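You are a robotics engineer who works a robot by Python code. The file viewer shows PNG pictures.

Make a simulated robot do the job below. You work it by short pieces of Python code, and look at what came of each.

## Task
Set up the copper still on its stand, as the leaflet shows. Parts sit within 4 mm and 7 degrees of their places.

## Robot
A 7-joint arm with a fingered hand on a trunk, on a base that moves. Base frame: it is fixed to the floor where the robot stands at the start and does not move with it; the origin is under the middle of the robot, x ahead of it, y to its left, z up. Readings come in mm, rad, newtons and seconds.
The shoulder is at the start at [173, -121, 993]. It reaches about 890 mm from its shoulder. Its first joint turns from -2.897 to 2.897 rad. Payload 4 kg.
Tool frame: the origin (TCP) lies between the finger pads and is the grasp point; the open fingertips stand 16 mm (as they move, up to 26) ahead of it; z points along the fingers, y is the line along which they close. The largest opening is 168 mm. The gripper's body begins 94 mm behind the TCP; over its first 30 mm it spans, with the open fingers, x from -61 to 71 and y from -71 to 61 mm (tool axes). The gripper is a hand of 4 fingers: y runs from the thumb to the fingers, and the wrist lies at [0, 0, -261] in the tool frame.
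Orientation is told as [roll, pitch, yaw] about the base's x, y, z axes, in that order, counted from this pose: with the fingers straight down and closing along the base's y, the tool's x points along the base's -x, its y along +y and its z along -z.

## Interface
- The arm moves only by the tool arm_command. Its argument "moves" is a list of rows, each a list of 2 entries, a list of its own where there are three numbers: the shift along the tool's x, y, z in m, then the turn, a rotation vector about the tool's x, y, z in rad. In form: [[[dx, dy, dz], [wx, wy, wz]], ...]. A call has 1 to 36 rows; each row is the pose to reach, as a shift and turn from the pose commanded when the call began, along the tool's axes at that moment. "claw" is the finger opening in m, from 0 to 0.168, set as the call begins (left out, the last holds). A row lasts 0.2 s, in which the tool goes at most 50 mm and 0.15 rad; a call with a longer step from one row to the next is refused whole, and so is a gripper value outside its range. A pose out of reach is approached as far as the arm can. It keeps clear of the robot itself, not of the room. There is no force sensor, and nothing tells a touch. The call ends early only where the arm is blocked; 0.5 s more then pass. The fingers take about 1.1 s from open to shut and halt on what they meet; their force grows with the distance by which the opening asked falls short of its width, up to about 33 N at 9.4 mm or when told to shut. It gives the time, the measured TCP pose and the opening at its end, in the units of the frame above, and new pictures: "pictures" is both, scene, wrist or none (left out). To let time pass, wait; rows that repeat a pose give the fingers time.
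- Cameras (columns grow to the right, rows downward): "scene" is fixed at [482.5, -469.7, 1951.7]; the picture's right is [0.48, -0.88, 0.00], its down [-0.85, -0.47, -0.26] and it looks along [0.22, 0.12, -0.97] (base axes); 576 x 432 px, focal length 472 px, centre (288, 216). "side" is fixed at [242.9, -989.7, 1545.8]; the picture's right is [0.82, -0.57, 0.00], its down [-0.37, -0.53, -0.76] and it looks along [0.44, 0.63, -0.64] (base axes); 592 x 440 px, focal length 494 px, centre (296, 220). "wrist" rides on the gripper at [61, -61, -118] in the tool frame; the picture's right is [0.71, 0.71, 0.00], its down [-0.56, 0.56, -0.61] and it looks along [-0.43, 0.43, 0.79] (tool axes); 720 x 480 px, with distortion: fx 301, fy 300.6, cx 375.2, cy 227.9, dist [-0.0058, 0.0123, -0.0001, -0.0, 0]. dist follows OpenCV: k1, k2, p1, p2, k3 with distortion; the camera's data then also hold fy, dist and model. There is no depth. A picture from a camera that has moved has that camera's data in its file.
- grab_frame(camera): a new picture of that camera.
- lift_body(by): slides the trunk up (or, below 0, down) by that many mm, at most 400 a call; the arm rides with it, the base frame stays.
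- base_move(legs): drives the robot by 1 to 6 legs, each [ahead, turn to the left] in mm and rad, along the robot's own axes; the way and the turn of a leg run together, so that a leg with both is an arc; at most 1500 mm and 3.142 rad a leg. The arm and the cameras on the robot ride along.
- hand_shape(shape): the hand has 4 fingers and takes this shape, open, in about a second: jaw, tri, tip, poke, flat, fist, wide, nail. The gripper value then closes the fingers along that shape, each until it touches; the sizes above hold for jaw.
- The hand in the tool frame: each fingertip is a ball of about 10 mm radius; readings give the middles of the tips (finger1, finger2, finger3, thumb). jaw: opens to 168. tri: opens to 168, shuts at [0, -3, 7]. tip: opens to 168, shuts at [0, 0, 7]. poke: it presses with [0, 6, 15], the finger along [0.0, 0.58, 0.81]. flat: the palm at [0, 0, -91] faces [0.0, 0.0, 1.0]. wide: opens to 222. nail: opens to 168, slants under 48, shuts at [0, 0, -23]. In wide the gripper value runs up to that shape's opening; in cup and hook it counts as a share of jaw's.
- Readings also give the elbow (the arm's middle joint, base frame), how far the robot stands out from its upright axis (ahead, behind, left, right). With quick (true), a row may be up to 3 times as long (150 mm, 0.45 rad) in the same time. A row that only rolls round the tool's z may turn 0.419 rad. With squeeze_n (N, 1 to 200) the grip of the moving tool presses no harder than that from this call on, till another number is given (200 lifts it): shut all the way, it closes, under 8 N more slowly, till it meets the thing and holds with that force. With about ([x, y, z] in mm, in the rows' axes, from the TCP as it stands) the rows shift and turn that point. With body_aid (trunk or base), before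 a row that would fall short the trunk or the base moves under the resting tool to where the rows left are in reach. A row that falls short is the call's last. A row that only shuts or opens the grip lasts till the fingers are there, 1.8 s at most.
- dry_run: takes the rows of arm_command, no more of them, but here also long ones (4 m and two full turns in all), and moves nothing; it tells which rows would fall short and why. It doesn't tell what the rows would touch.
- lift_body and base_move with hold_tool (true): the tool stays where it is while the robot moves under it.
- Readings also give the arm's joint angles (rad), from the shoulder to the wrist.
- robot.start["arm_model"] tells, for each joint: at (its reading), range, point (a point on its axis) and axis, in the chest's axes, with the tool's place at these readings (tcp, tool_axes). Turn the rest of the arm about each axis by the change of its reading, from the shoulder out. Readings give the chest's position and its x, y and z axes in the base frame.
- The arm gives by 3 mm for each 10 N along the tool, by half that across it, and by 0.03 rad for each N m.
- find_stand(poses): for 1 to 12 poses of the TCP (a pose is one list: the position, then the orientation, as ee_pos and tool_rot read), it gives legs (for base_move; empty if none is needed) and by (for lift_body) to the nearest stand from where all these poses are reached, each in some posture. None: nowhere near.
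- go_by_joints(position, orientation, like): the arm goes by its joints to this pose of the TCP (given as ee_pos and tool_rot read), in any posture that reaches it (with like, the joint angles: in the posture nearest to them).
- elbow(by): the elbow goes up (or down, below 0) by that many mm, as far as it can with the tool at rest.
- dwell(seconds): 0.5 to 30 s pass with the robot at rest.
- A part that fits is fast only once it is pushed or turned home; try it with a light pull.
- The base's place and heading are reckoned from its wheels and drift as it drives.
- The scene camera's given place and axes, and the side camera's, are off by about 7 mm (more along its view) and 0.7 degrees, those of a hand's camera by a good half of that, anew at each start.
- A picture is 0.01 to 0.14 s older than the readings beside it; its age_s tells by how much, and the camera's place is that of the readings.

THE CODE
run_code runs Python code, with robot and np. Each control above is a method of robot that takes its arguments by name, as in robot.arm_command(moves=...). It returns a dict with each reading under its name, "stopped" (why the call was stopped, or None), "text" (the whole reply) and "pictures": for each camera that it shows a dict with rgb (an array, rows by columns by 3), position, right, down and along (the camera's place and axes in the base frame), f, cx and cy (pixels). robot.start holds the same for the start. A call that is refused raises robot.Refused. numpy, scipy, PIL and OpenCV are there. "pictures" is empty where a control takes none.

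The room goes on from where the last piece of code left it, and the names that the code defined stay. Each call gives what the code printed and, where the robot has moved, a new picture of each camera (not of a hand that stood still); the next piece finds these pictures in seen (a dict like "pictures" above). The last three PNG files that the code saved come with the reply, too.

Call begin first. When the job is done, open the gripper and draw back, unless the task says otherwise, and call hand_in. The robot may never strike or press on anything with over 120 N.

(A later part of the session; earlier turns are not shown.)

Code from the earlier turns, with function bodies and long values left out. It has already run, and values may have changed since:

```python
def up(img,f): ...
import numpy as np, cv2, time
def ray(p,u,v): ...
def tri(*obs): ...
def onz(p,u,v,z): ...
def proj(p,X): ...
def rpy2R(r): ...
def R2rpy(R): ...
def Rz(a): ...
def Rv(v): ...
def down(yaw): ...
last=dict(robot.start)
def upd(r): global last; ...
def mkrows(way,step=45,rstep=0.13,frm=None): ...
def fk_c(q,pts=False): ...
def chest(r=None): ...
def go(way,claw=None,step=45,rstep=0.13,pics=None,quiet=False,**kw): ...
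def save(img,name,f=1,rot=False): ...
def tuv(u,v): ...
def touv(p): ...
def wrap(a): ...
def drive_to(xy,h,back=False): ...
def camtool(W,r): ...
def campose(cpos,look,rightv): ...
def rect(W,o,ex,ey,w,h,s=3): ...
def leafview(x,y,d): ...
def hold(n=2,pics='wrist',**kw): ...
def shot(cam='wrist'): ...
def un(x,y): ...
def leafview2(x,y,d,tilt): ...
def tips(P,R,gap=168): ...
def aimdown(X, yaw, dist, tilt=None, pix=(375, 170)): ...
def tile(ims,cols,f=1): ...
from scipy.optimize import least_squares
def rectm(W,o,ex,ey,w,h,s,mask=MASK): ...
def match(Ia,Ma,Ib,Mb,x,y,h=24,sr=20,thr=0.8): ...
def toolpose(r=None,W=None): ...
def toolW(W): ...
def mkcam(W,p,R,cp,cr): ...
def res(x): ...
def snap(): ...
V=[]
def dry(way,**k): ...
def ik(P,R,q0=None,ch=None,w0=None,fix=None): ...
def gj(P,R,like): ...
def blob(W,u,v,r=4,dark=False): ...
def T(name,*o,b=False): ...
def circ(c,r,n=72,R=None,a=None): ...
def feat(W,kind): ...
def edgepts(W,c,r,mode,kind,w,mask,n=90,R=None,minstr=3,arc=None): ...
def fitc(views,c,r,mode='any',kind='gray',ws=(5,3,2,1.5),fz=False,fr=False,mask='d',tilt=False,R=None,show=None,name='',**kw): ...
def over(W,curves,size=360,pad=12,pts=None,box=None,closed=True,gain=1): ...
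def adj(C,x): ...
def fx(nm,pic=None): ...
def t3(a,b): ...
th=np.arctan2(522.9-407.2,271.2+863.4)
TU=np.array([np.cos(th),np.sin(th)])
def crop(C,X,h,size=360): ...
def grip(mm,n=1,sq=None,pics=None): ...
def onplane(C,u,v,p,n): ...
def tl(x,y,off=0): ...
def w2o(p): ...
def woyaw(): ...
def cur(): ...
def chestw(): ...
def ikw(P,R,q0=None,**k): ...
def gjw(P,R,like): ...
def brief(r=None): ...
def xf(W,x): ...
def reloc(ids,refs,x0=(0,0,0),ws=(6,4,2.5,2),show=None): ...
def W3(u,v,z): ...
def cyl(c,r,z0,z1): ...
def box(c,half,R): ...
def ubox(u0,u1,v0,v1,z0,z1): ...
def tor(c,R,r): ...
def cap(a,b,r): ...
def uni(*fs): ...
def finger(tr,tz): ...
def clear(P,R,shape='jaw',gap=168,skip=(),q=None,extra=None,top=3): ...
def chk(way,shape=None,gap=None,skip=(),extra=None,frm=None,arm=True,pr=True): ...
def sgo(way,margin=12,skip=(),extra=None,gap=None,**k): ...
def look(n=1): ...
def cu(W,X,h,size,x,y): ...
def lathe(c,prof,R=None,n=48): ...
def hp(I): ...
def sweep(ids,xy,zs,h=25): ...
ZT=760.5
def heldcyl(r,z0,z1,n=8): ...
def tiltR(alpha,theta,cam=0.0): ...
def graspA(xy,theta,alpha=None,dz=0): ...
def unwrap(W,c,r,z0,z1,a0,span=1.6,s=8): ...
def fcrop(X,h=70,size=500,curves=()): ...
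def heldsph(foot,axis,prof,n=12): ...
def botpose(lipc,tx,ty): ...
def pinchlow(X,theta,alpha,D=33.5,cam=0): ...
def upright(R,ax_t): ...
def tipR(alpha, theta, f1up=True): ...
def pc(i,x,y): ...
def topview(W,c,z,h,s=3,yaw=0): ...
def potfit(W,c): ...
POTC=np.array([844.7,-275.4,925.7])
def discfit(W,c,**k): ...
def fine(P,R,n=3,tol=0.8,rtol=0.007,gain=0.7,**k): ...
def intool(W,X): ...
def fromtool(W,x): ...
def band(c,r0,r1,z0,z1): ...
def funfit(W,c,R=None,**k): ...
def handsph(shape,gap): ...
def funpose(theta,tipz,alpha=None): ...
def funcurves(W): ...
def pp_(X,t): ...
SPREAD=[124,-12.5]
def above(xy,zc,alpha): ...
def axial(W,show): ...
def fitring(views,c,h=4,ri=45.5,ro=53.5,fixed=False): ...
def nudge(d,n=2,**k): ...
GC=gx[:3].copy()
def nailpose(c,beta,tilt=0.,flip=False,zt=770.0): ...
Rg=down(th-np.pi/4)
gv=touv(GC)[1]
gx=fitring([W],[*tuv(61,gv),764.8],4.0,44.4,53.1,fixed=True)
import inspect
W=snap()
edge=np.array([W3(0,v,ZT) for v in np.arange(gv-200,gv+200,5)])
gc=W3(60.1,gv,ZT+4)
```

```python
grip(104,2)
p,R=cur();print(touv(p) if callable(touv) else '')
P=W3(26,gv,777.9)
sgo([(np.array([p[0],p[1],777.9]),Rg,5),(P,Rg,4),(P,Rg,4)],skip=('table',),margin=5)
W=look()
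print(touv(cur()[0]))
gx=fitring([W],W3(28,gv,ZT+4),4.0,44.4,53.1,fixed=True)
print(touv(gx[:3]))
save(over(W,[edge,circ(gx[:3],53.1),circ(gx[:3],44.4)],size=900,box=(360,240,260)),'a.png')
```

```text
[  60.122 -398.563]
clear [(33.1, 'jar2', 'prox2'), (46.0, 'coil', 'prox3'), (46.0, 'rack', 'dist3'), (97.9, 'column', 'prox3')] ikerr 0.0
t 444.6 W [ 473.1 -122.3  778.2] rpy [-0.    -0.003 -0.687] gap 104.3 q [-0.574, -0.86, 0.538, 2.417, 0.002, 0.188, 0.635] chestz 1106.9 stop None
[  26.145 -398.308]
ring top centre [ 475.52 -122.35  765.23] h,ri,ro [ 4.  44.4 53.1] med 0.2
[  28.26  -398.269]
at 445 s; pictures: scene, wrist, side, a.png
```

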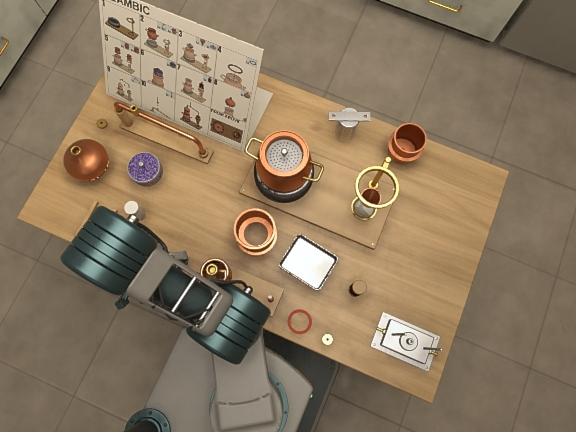

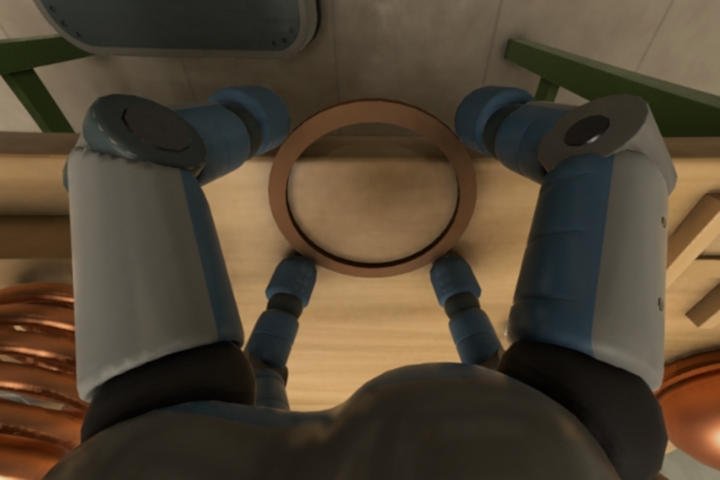

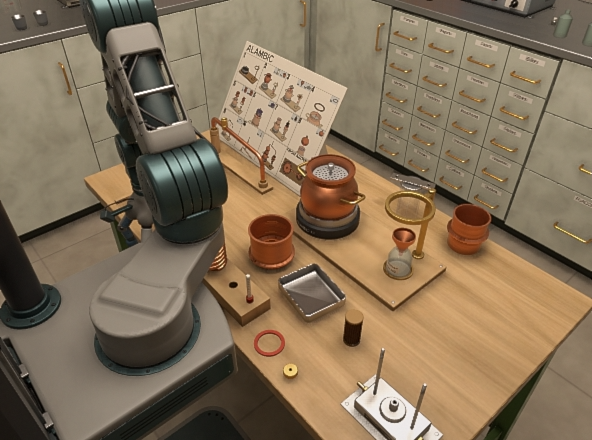

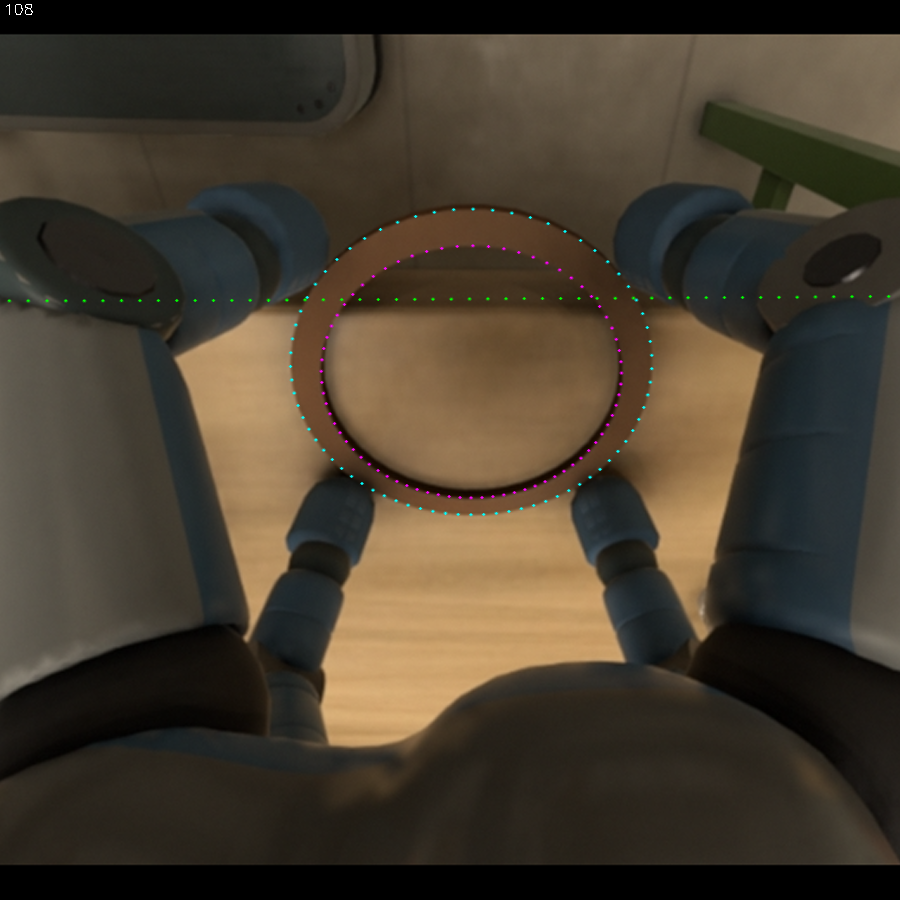

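```python
P=W3(18,gv,778)
sgo([(P,Rg,3),(P,Rg,3)],skip=('table',),margin=5)
grip(124,2)
p,R=cur()
sgo([(p+[0,0,25],Rg,10)],skip=('table',),margin=5)
W=look()
gx=fitring([W],W3(20,gv,ZT+4),4.0,44.4,53.1,fixed=True)
print(touv(gx[:3]))
save(over(W,[edge,circ(gx[:3],53.1),circ(gx[:3],44.4)],size=900,box=(360,240,260)),'a.png')
```

```text
clear [(45.5, 'coil', 'prox3'), (46.0, 'rack', 'dist3'), (56.4, 'jar2', 'prox2'), (124.9, 'column', 'prox3')] ikerr 0.0
t 445.7 W [ 465.4 -124.   778.3] rpy [ 0.005  0.005 -0.681] gap 104.3 q [-0.539, -0.932, 0.543, 2.414, -0.002, 0.178, 0.667] chestz 1107.4 stop None
clear [(42.4, 'rack', 'dist3'), (43.6, 'coil', 'prox3'), (55.2, 'jar2', 'prox2'), (122.3, 'column', 'prox3')] ikerr 0.0
t 447.7 W [ 464.7 -122.9  802. ] rpy [ 0.    -0.001 -0.678] gap 123.5 q [-0.545, -0.93, 0.443, 2.429, 0.0, 0.271, 0.668] chestz 1107.3 stop None
ring top centre [ 467.22 -123.57  765.71] h,ri,ro [ 4.  44.4 53.1] med 0.11
[  19.883 -398.647]
at 448 s; pictures: scene, wrist, side, a.png
```

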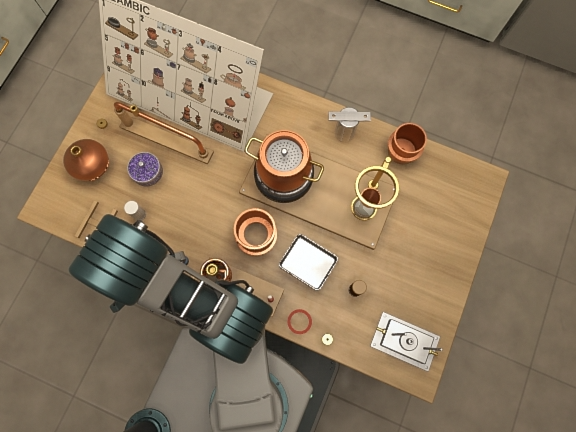

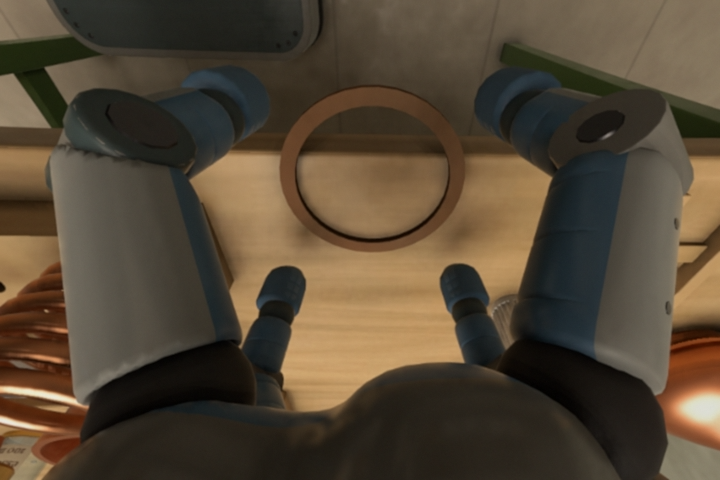

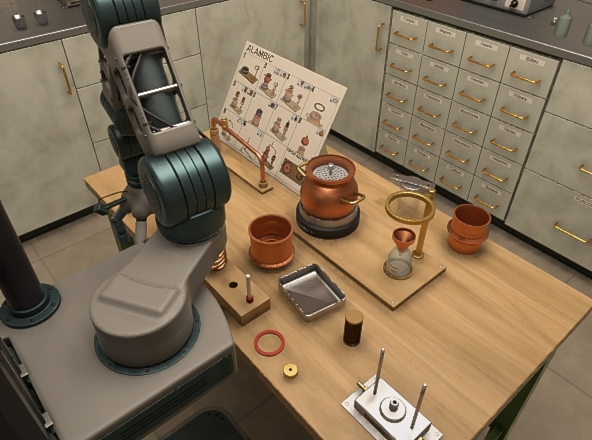

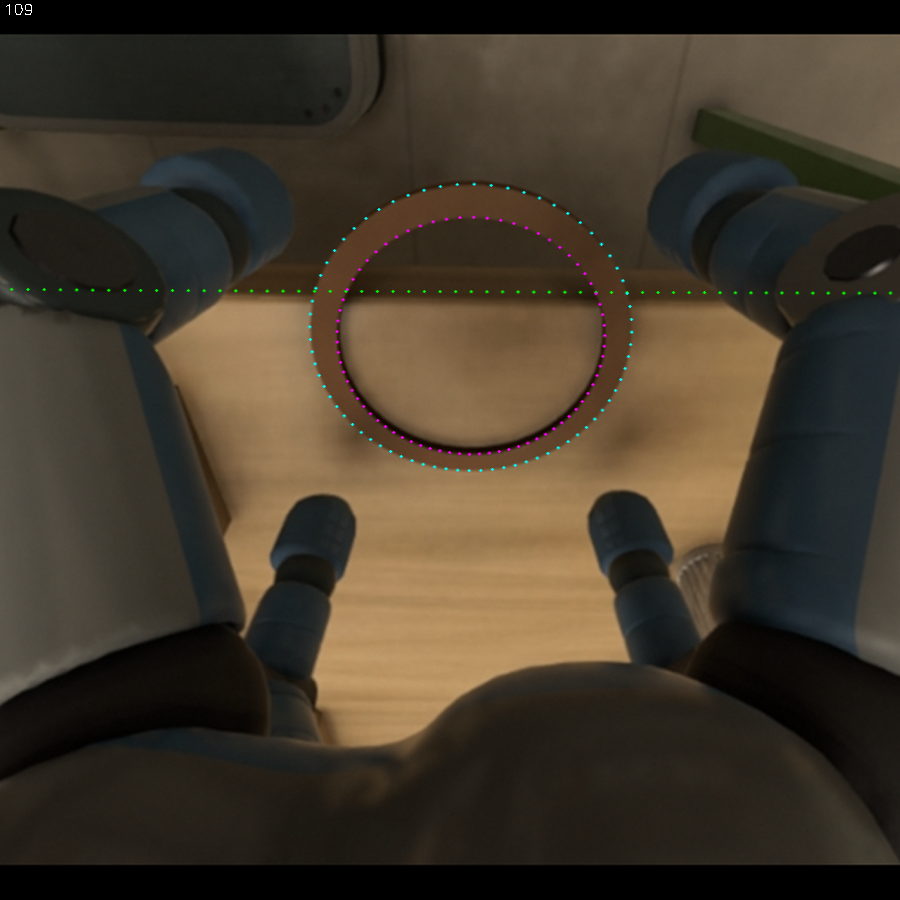

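```python
gu,gv=touv(gx[:3])
Rt=down(th-np.pi/2)
print(Rt[:,1],TU, SPREAD)
p,R=cur()
Pa=W3(gu-48.75,gv,840)
sgo([(p+[0,0,30],Rg),(Pa,Rt)],margin=10)
print(clear(Pa,Rt,'tip',168))
upd(robot.hand_shape(shape='tip'))
grip(20,1)
print(last['fingertips'],last['finger_gap'])
W=look()
g2=fitring([V[109],W],gx[:3],4.0,44.4,53.1,fixed=True)
g3=fitring([W],gx[:3],4.0,44.4,53.1,fixed=True)
print(touv(g2[:3]),touv(g3[:3]))
save(over(W,[edge,circ(gx[:3],53.1),circ(gx[:3],44.4)],size=900,box=(360,240,260)),'a.png')
```

```text
[0.995 0.101 0.   ] [0.995 0.101] [124, -12.5]
clear [(34.9, 'table', 'tip2'), (37.9, 'coil', 'prox3'), (46.2, 'rack', 'tip3'), (59.8, 'jar2', 'dist2')] ikerr 0.0
t 450.2 W [ 418.  -128.9  839.3] rpy [ 0.002  0.002 -1.475] gap 123.5 q [-0.459, -1.223, 0.314, 2.402, 0.002, 0.424, 1.672] chestz 1107.1 stop None
[(59.4, 'coil', 'tip3'), (63.0, 'table', 'tip2'), (78.1, 'rack', 'tip3')]
[[124.1, 0.4, -12.2], [0.2, 18.8, 6.8], [-123.6, -0.9, -11.9], [-0.9, -18.2, 7.0]] 18.5
ring top centre [ 467.19 -123.59  765.58] h,ri,ro [ 4.  44.4 53.1] med 0.22
ring top centre [ 467.26 -123.73  764.84] h,ri,ro [ 4.  44.4 53.1] med 0.07
[  19.851 -398.66 ] [  19.9   -398.806]
at 455 s; pictures: scene, wrist, side, a.png
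```

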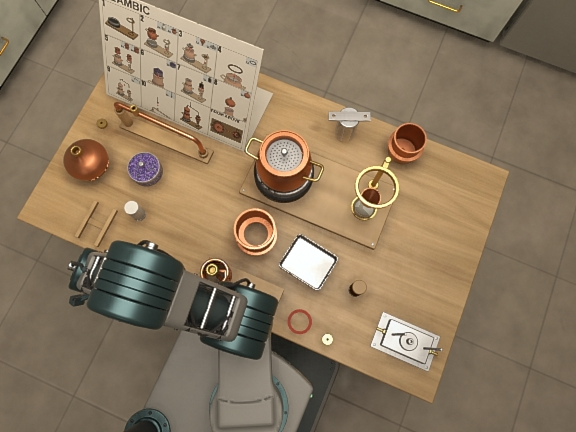

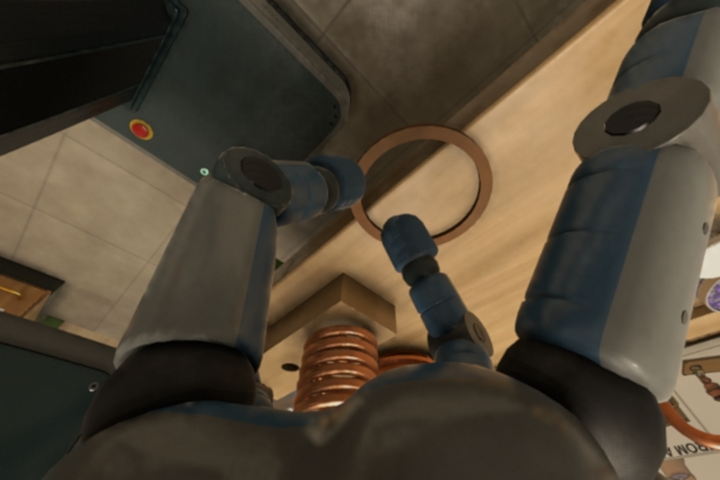

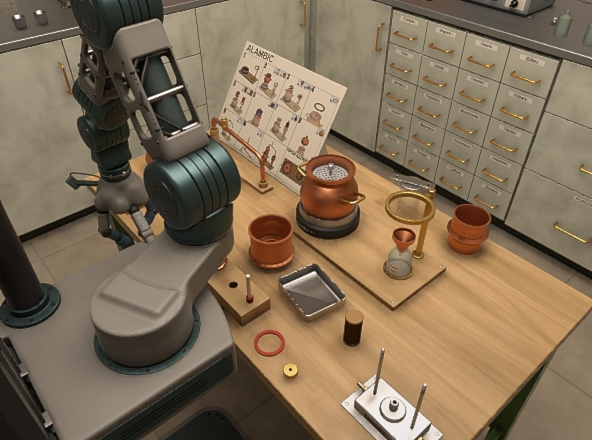

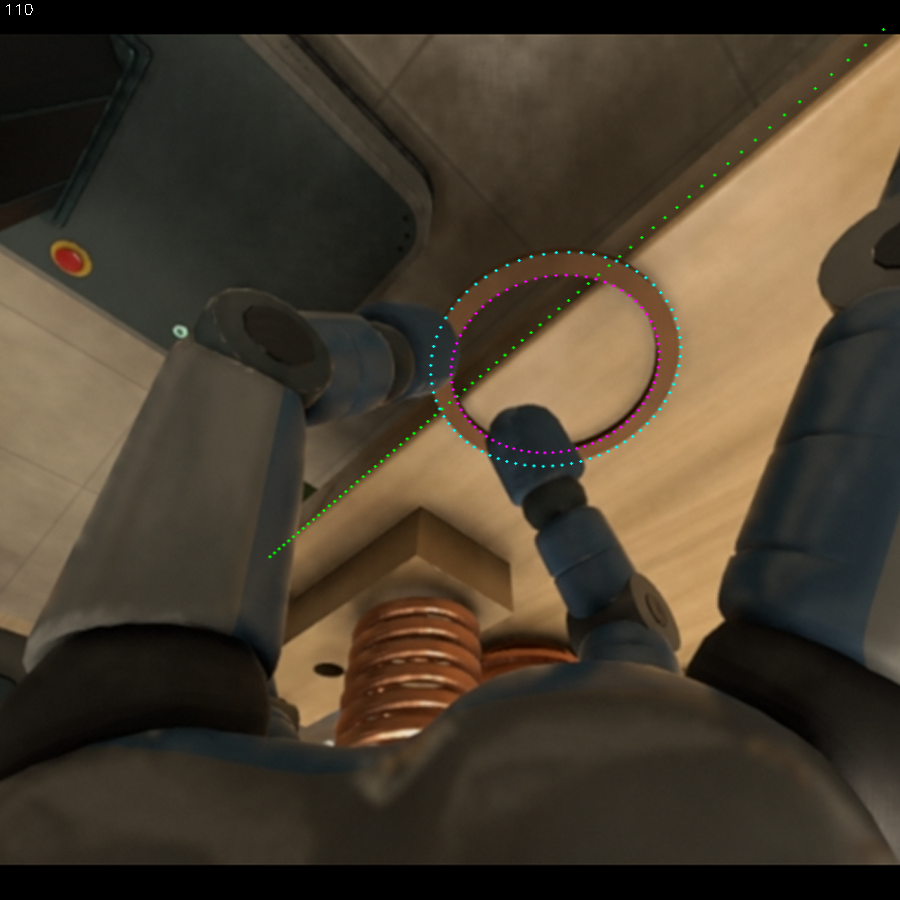

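```python
gu,gv=touv(g2[:3])
grip(16,1)
Pg=W3(gu-48.75,gv,770.3)
sgo([(Pg+[0,0,20],Rt,20)],margin=5,skip=('table',))
fine(Pg+[0,0,20],Rt)
print(last['fingertips'],last['finger_gap'])
sgo([(Pg,Rt,5),(Pg,Rt,5)],margin=5,skip=('table',))
print(cur()[0]-Pg)
W=look()
print(last['fingertips'],last['finger_gap'])
g3=fitring([W],gx[:3],4.0,44.4,53.1,fixed=True)
print(touv(g3[:3]), intool(W,g3[:3]))
save(over(W,[edge,circ(gx[:3],53.1),circ(gx[:3],44.4)],size=900,box=(400,240,200)),'a.png')
```

```text
clear [(53.6, 'rack', 'tip3'), (59.4, 'coil', 'tip3'), (129.6, 'jar2', 'prox2'), (172.6, 'thermo', 'tip3')] ikerr 0.0
t 456.4 W [ 418.7 -127.1  790.3] rpy [ 0.    -0.003 -1.466] gap 15.8 q [-0.471, -1.204, 0.511, 2.375, 0.0, 0.258, 1.655] chestz 1107.1 stop None
fine err [0.4 0.1 0.6] [-2. -1.  1.] gap 15.8 n 2
[[123.6, 0.2, -13.6], [0.1, 17.9, 7.4], [-124.5, -0.2, -13.0], [0.5, -17.4, 7.0]] 15.8
clear [(51.9, 'rack', 'tip3'), (59.1, 'coil', 'tip3'), (129.7, 'jar2', 'prox2'), (172.5, 'thermo', 'tip3')] ikerr 0.0
t 458.8 W [ 417.5 -128.8  770.9] rpy [ 0.001 -0.002 -1.467] gap 15.8 q [-0.435, -1.253, 0.595, 2.34, 0.002, 0.208, 1.669] chestz 1107.1 stop None
[-1.152 -0.295  0.619]
[[123.6, 0.2, -13.6], [0.1, 17.9, 7.4], [-124.5, -0.2, -13.0], [0.5, -17.4, 7.0]] 15.8
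ring top centre [ 466.91 -123.18  764.85] h,ri,ro [ 4.  44.4 53.1] med 0.22
[  19.614 -398.228] [ 0.556 49.67   6.357]
at 459 s; pictures: scene, wrist, side, a.png
```

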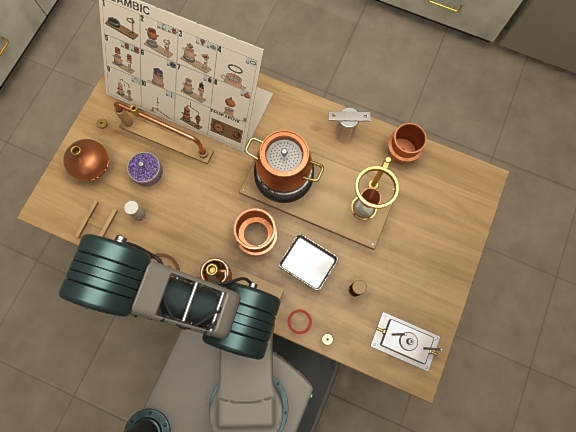

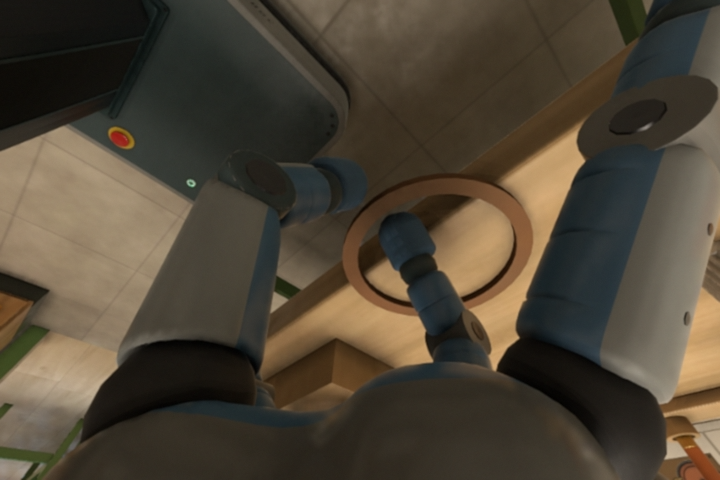

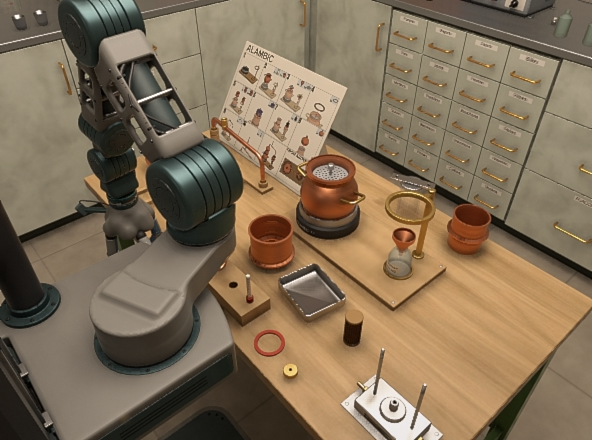

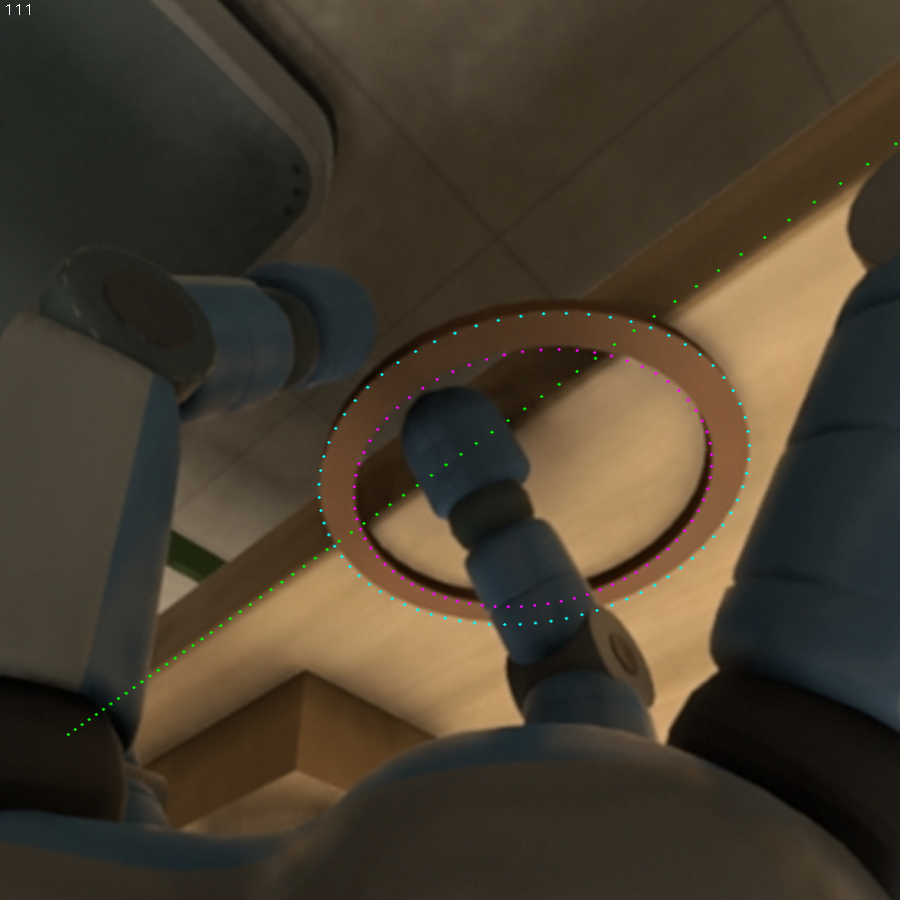

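```python
nudge([0.8,0.1,-1.0],2)
print(cur()[0]-Pg)
grip(0,2,sq=8)
hold(4,None)
print(last['fingertips'],last['finger_gap'])
W=look()
g3=fitring([W],gx[:3],4.0,44.4,53.1,fixed=True)
print(touv(g3[:3]), intool(W,g3[:3]))
a=over(W,[edge,circ(g3[:3],53.1),circ(g3[:3],44.4)],size=600,box=(420,240,160))
gt=intool(W,g3[:3])
p,R=cur()
go([(p+[0,0,12],R,3)])
W=look()
print(last['fingertips'],last['finger_gap'])
c=fromtool(W,gt)
b=over(W,[edge,circ(c,53.1),circ(c,44.4)],size=600,box=(420,240,160))
save(np.hstack([a,b]),'a.png')
```

```text
[ 0.162  0.679 -0.138]
[[96.4, 0.4, 4.6], [-0.2, 10.7, 6.0], [-97.4, 0.2, 5.1], [-0.1, -9.9, 6.0]] 4.8
ring top centre [ 468.25 -126.76  765.8 ] h,ri,ro [ 4.  44.4 53.1] med 0.23
[  20.586 -401.918] [-3.718 49.851  4.579]
t 463.8 W [ 418.4 -128.5  781.8] rpy [ 0.001 -0.001 -1.468] gap 4.8 q [-0.433, -1.251, 0.55, 2.353, 0.002, 0.239, 1.667] chestz 1107.1 stop None
[[96.4, 0.4, 4.6], [-0.2, 10.7, 6.0], [-97.4, 0.2, 5.1], [-0.1, -9.9, 6.0]] 4.8
at 464 s; pictures: scene, wrist, side, a.png
```

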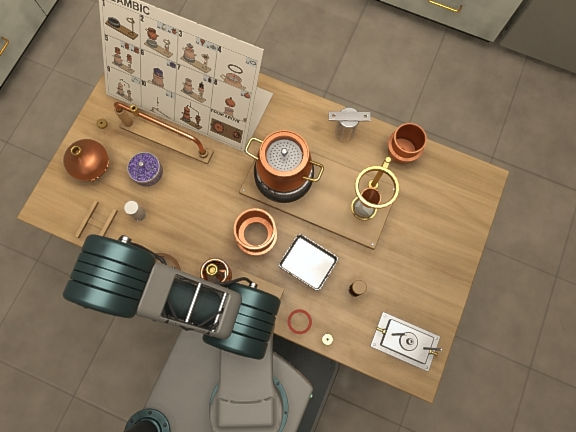

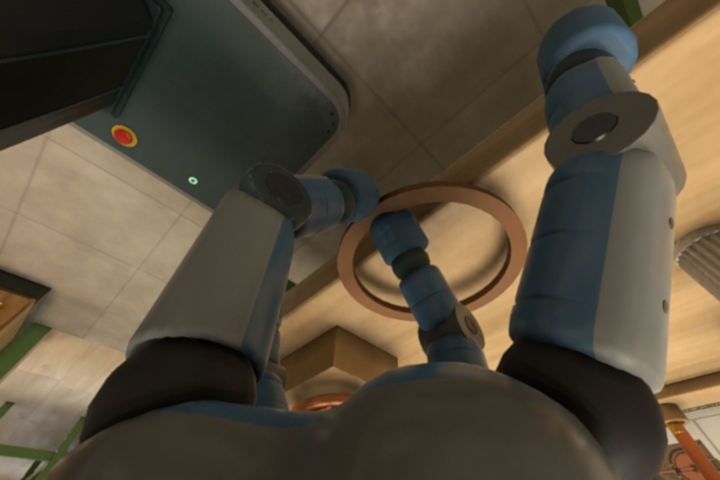

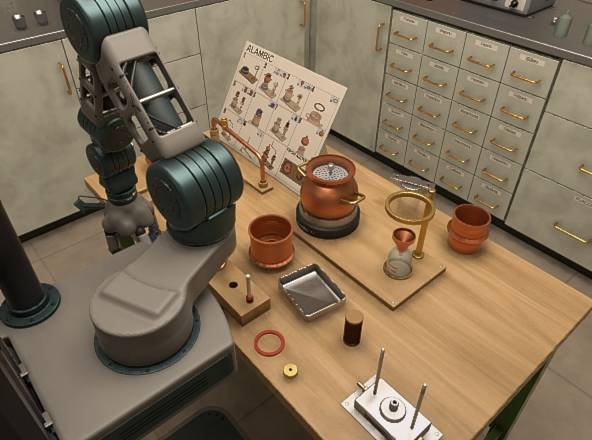

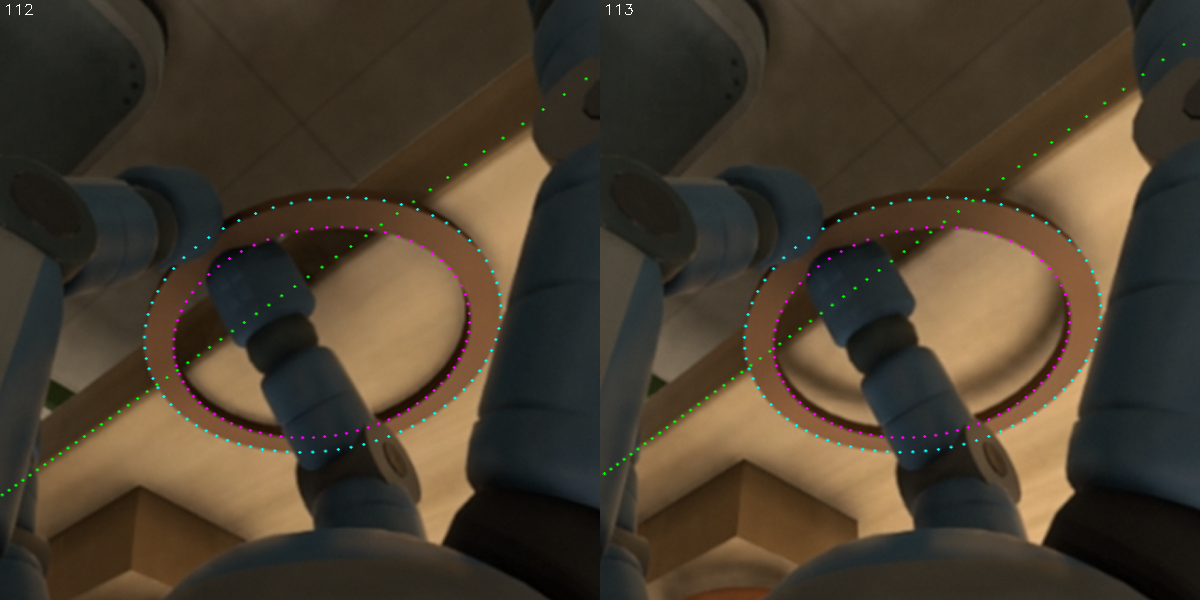

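```python
SPREAD=[96.5,5]
GS=heldsph(np.array([gt[0],gt[1],gt[2]+2]),np.array([0,0,-1.]),[(53,0),(47,0)],n=24)
p,R=cur()
Pp=np.array(POTC)+[0,0,4]-Rt@gt
print(Pp)
way=[(np.array([p[0],p[1],985]),Rt,25),(Pp+[0,0,50],Rt,30)]
print(chk(way,extra=GS,skip=('table',)))
print(robot.dry_run(moves=mkrows(way+[(Pp,Rt,30)],45,.13))['text'])
print(clear(Pp+[0,0,7],Rt,'tip',4.8,top=5))
```

```text
[ 794.729 -276.759  934.279]
clear [(38.8, 'pot', 'held'), (49.1, 'rack', 'held'), (63.3, 'coil', 'tip3'), (84.8, 'ring', 'tip3')] ikerr 0.0
38.8
every row is in reach
fingertips at the last pose, as now bent (base frame): [[768.0, -183.0, 929.0], [789.0, -278.0, 928.0], [789.0, -375.0, 929.0], [768.0, -280.0, 928.0]]
[(-4.2, 'pot', 'tip2'), (82.0, 'ring', 'tip3'), (96.8, 'heater', 'tip2'), (98.0, 'column', 'tip4'), (118.9, 'funnel', 'tip3')]
at 464 s; pictures: scene, wrist, side
```

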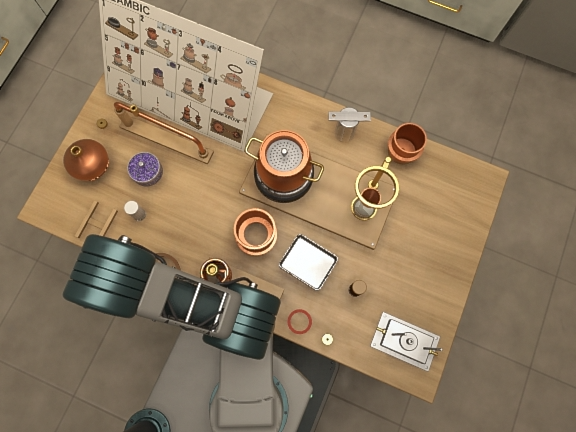

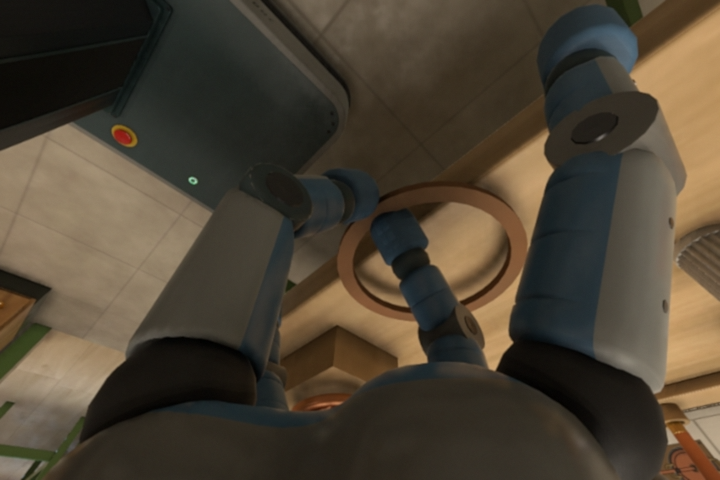

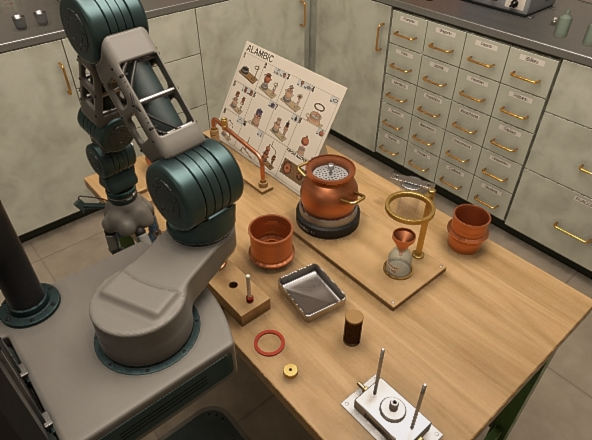

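```python
sgo(way,extra=GS,skip=('table',))
W=look()
print(last['fingertips'],last['finger_gap'])
c=fromtool(W,gt)
save(over(W,[circ(c,53.1),circ(c,44.4),circ(POTC,44.8),circ(np.array(POTC)+[0,0,2.5],54.8),circ(np.array(POTC)+[0,0,2.5],57)],size=1000,box=(420,220,140)),'a.png')
```

```text
clear [(38.8, 'pot', 'held'), (49.1, 'rack', 'held'), (63.3, 'coil', 'tip3'), (84.8, 'ring', 'tip3')] ikerr 0.0
t 469.2 W [ 794.8 -278.   984.1] rpy [-0.003  0.001 -1.475] gap 3.2 q [0.164, -0.684, 0.257, 1.82, -0.007, 1.066, 0.517] chestz 1107.1 stop None
[[96.4, 0.4, 4.6], [-0.2, 10.7, 6.0], [-97.4, 0.2, 5.1], [0.0, -9.4, 7.3]] 3.2
at 470 s; pictures: scene, wrist, side, a.png
```

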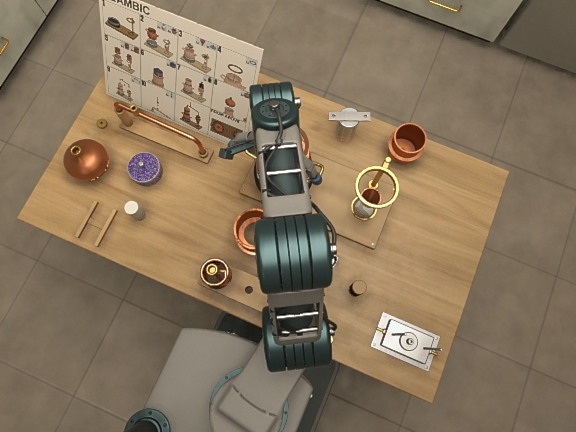

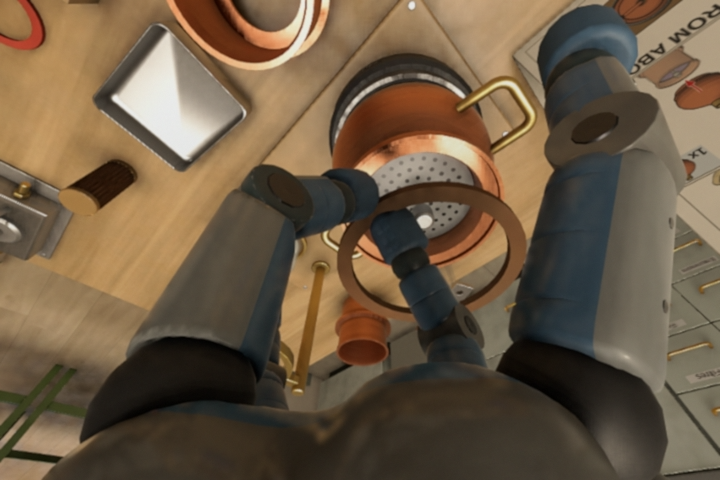

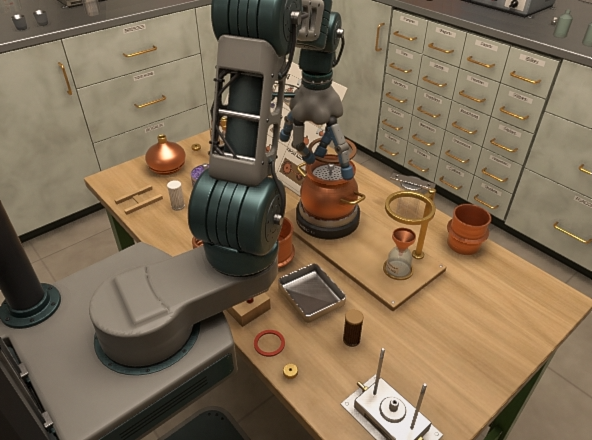

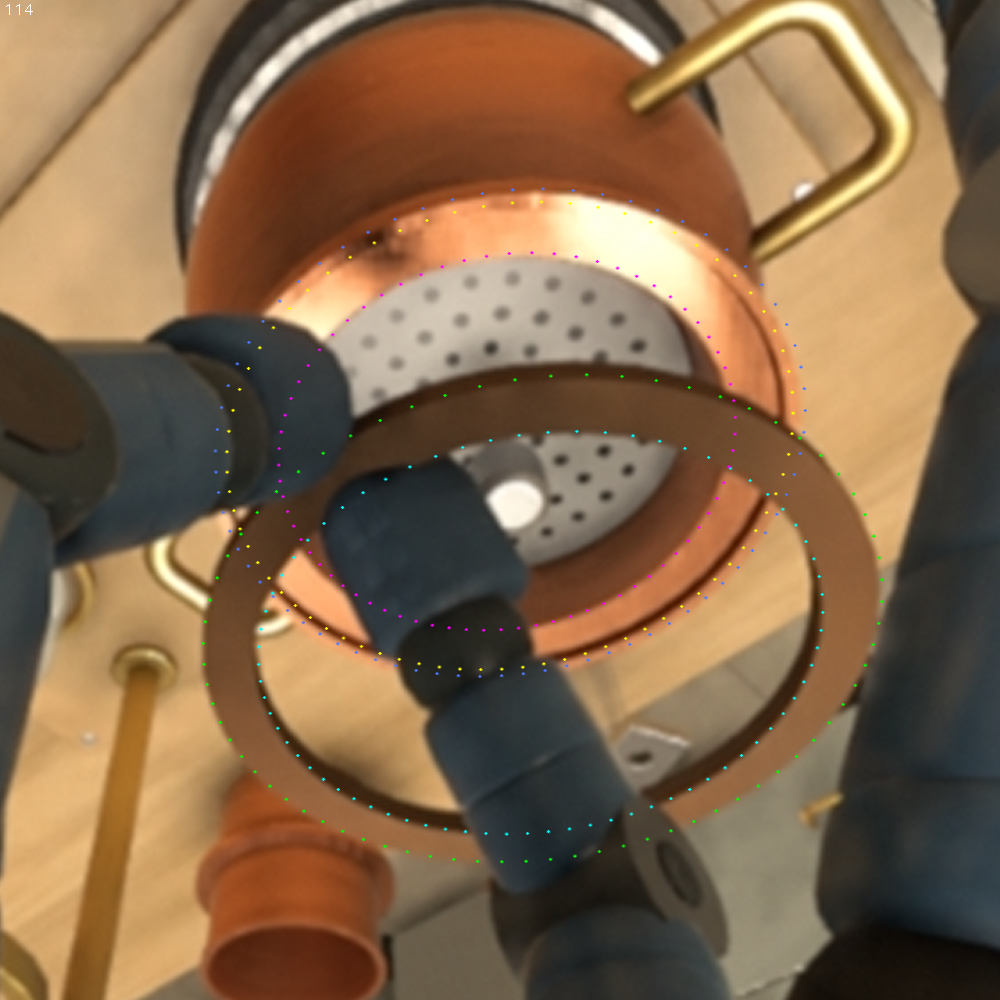

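```python
def fitgask(W,c,n0=np.zeros(2),ri=44.4,ro=53.1,h=4,show=None):
    x=np.array([*c,*n0],float)
    RR=lambda x:Rv([x[3]/100,x[4]/100,0])
    spec=[(0,ro,'any',('far',1.3)),(0,ri,'any',('near',1.3)),(h,ri,'dn',('far',1.2)),(h,ro,'up',('near',1.2))]
    for w in (2,1.5,1.0):
        E=[(s,edgepts(W,x[:3]-RR(x)[:,2]*s[0],s[1],s[2],'gray',w,None,R=RR(x),arc=s[3])) for s in spec]
        s_=least_squares(lambda x:np.concatenate([((proj(W,circ(x[:3]-RR(x)[:,2]*s[0],s[1],R=RR(x),a=e[0]))-e[1])*e[2]).sum(1) for s,e in E if len(e[0])]),x,loss='cauchy',f_scale=.3);x=s_.x
    print('gasket top',x[:3].round(2),'tilt deg',(x[3:]*.573).round(1),'med',np.median(np.abs(s_.fun)).round(2),'tool',intool(W,x[:3]).round(2))
    if show is not None: show.append(over(W,[circ(x[:3],ro,R=RR(x)),circ(x[:3],ri,R=RR(x))],size=600,pts=np.vstack([e[1] for s,e in E if len(e[0])])))
    return x
sh=[]
for i in (112,113,114): xg=fitgask(V[i],fromtool(V[i],gt),show=sh if i==114 else None)
pc=fitc([W],POTC,44.8,'up','gray',ws=(4,2,1.5),fr=True,fz=True,mask=None,name='pot',arc=('far',1.6),show=sh)[0]
sh[1]=cv2.resize(sh[1],(600,600))
save(np.hstack(sh),'a.png')
```

```text
gasket top [ 468.2  -126.66  766.11] tilt deg [0.1 0.4] med 0.27 tool [-3.62 49.81  4.27]
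gasket top [ 468.4  -127.27  777.68] tilt deg [0.1 0.3] med 0.23 tool [-3.61 49.78  4.3 ]
gasket top [ 844.9  -278.16  979.1 ] tilt deg [0.1 0.1] med 0.28 tool [-4.18 49.89  4.76]
pot c [ 844.73 -276.66  925.7 ] r 44.80  n [26] med px 0.04
at 470 s; pictures: a.png
```

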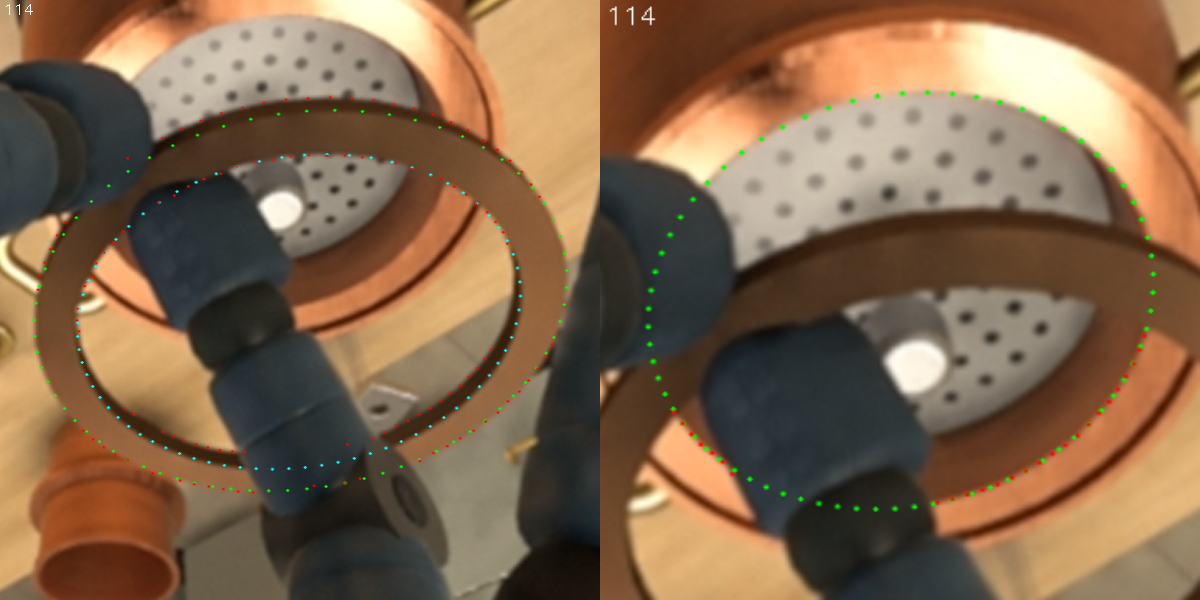

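```python
gt=np.array([-3.9,49.85,4.5])
TU3=np.array([*TU[:2],0]);TV3=np.cross([0,0,1],TU3)
ang=0.098
Rr=Rv(TV3*ang)@Rt
def gtarget(pc,lift=0.5):
    # far outer bottom edge on the seat
    far=np.array(pc)+TU3*53.1+[0,0,lift]
    ctop=far+Rv(TV3*ang)@(-TU3*53.1+[0,0,4])
    return ctop-Rr@gt
Pr=gtarget(pc);print(Pr)
for y in (10.7,-9.6):
    b=Pr+Rr@[0,y,6.6];print('ball r',np.linalg.norm((b-pc)[:2]),'z above seat',b[2]-pc[2])
go([(Pr+[0,0,12],Rr,10),(Pr+[0,0,12],Rr,10)],rstep=.04)
W=look()
sh=[]
xg=fitgask(W,fromtool(W,gt),n0=(TV3*ang*100)[:2],show=sh)
save(over(W,[circ(pc,44.8),circ(pc+[0,0,2.5],54.8),circ(pc+[0,0,2.5],57)],size=1000,box=(425,235,120)),'a.png')
print(cur()[0]-Pr)
```

```text
[ 796.056 -277.705  944.732]
ball r 38.718386888210496 z above seat 11.416919620046428
ball r 58.85342670869355 z above seat 13.403136782562797
t 470.6 W [ 796.4 -277.7  955.8] rpy [-0.098  0.001 -1.466] gap 3.2 q [0.152, -0.621, 0.379, 1.758, -0.096, 1.091, 0.534] chestz 1107.1 stop None
gasket top [ 845.68 -276.6   947.02] tilt deg [-0.4  5.4] med 0.19 tool [-4.2  49.88  4.66]
[ 0.45   0.097 11.391]
at 471 s; pictures: scene, wrist, side, a.png
```

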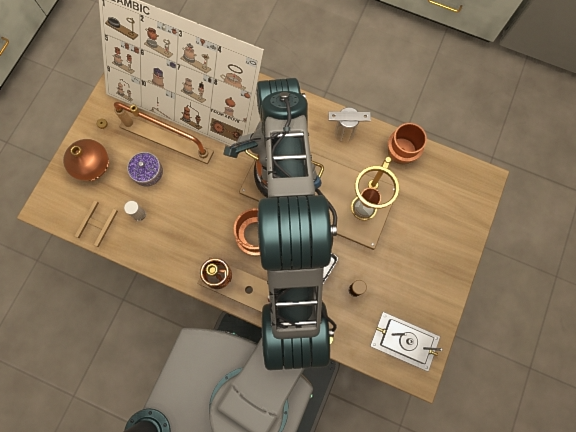

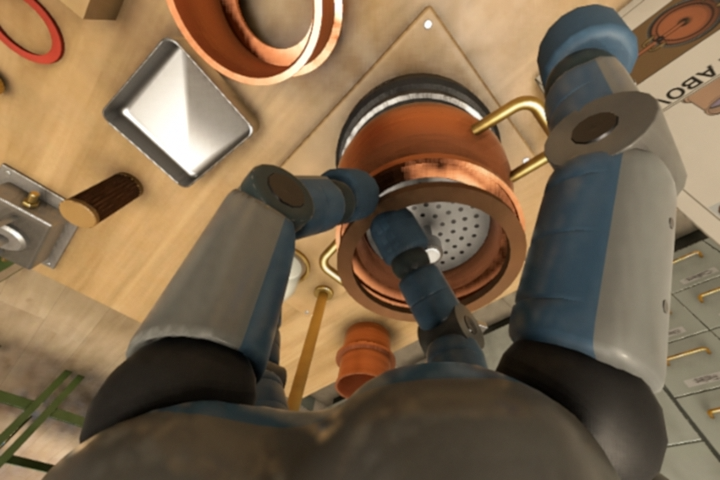

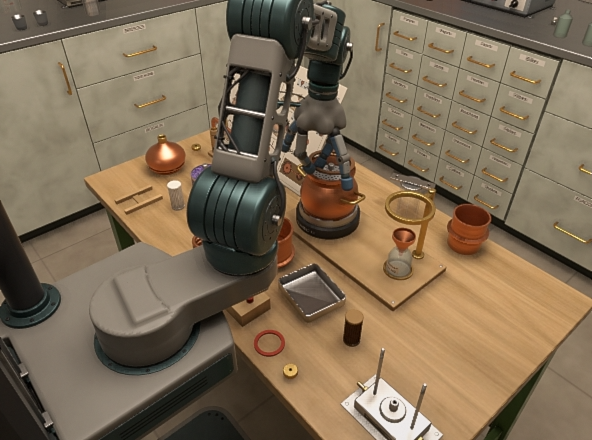

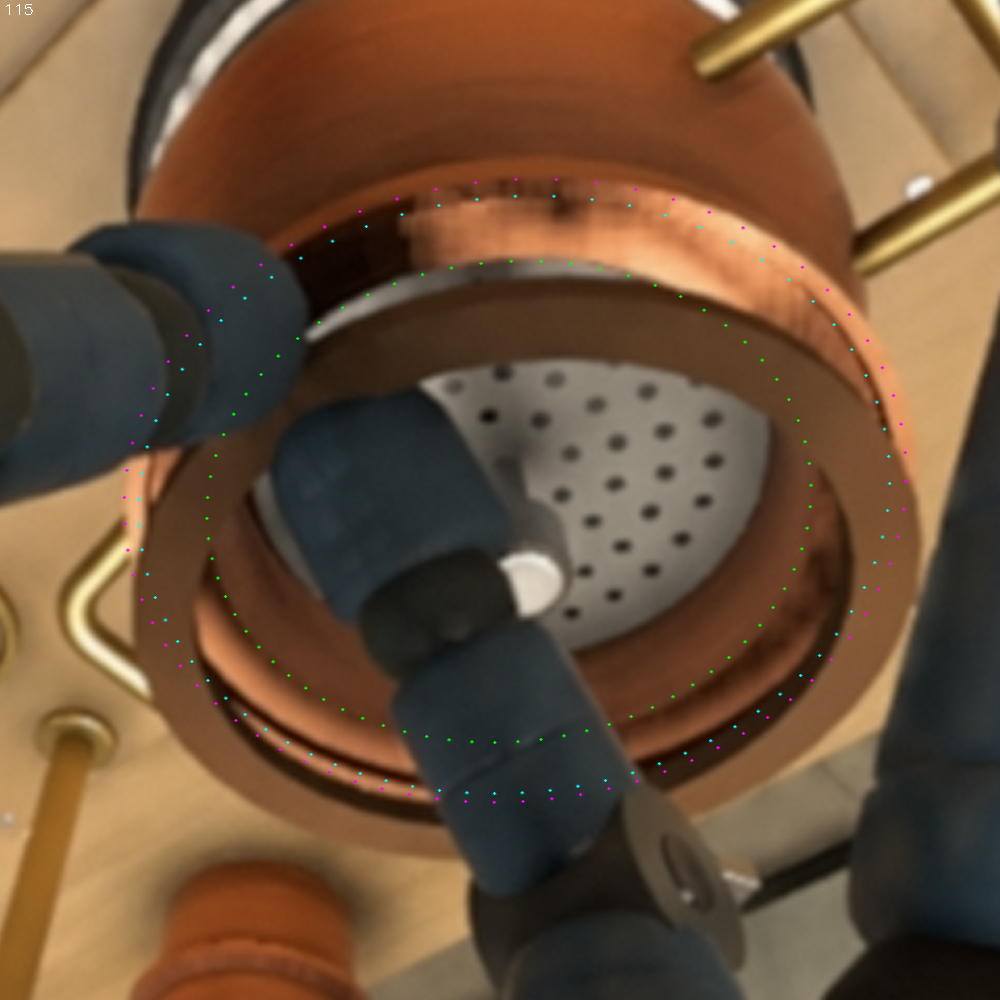

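```python
gt=np.array([-4.1,49.87,4.6]);Pr=gtarget(pc,0.3)-TU3*0.4
go([(Pr,Rr,3),(Pr,Rr,3)])
W=look()
print(cur()[0]-Pr,last['fingertips'])
sh=[]
xg=fitgask(W,fromtool(W,gt),n0=(TV3*ang*100)[:2],show=sh)
save(over(W,[circ(pc,44.8),circ(pc+[0,0,2.5],54.8),circ(pc+[0,0,2.5],57)],size=1000,box=(432,245,115)),'a.png')
```

```text
t 472.0 W [ 796.1 -277.1  944.9] rpy [-0.098  0.001 -1.465] gap 3.2 q [0.154, -0.625, 0.394, 1.775, -0.091, 1.058, 0.529] chestz 1107.1 stop None
[0.46  0.489 0.392] [[96.4, 0.4, 4.6], [-0.2, 10.7, 6.0], [-97.4, 0.2, 5.1], [0.0, -9.4, 7.3]]
gasket top [ 845.36 -276.35  935.12] tilt deg [-0.4  5.3] med 0.15 tool [-4.21 49.83  4.48]
at 472 s; pictures: scene, wrist, side, a.png
```

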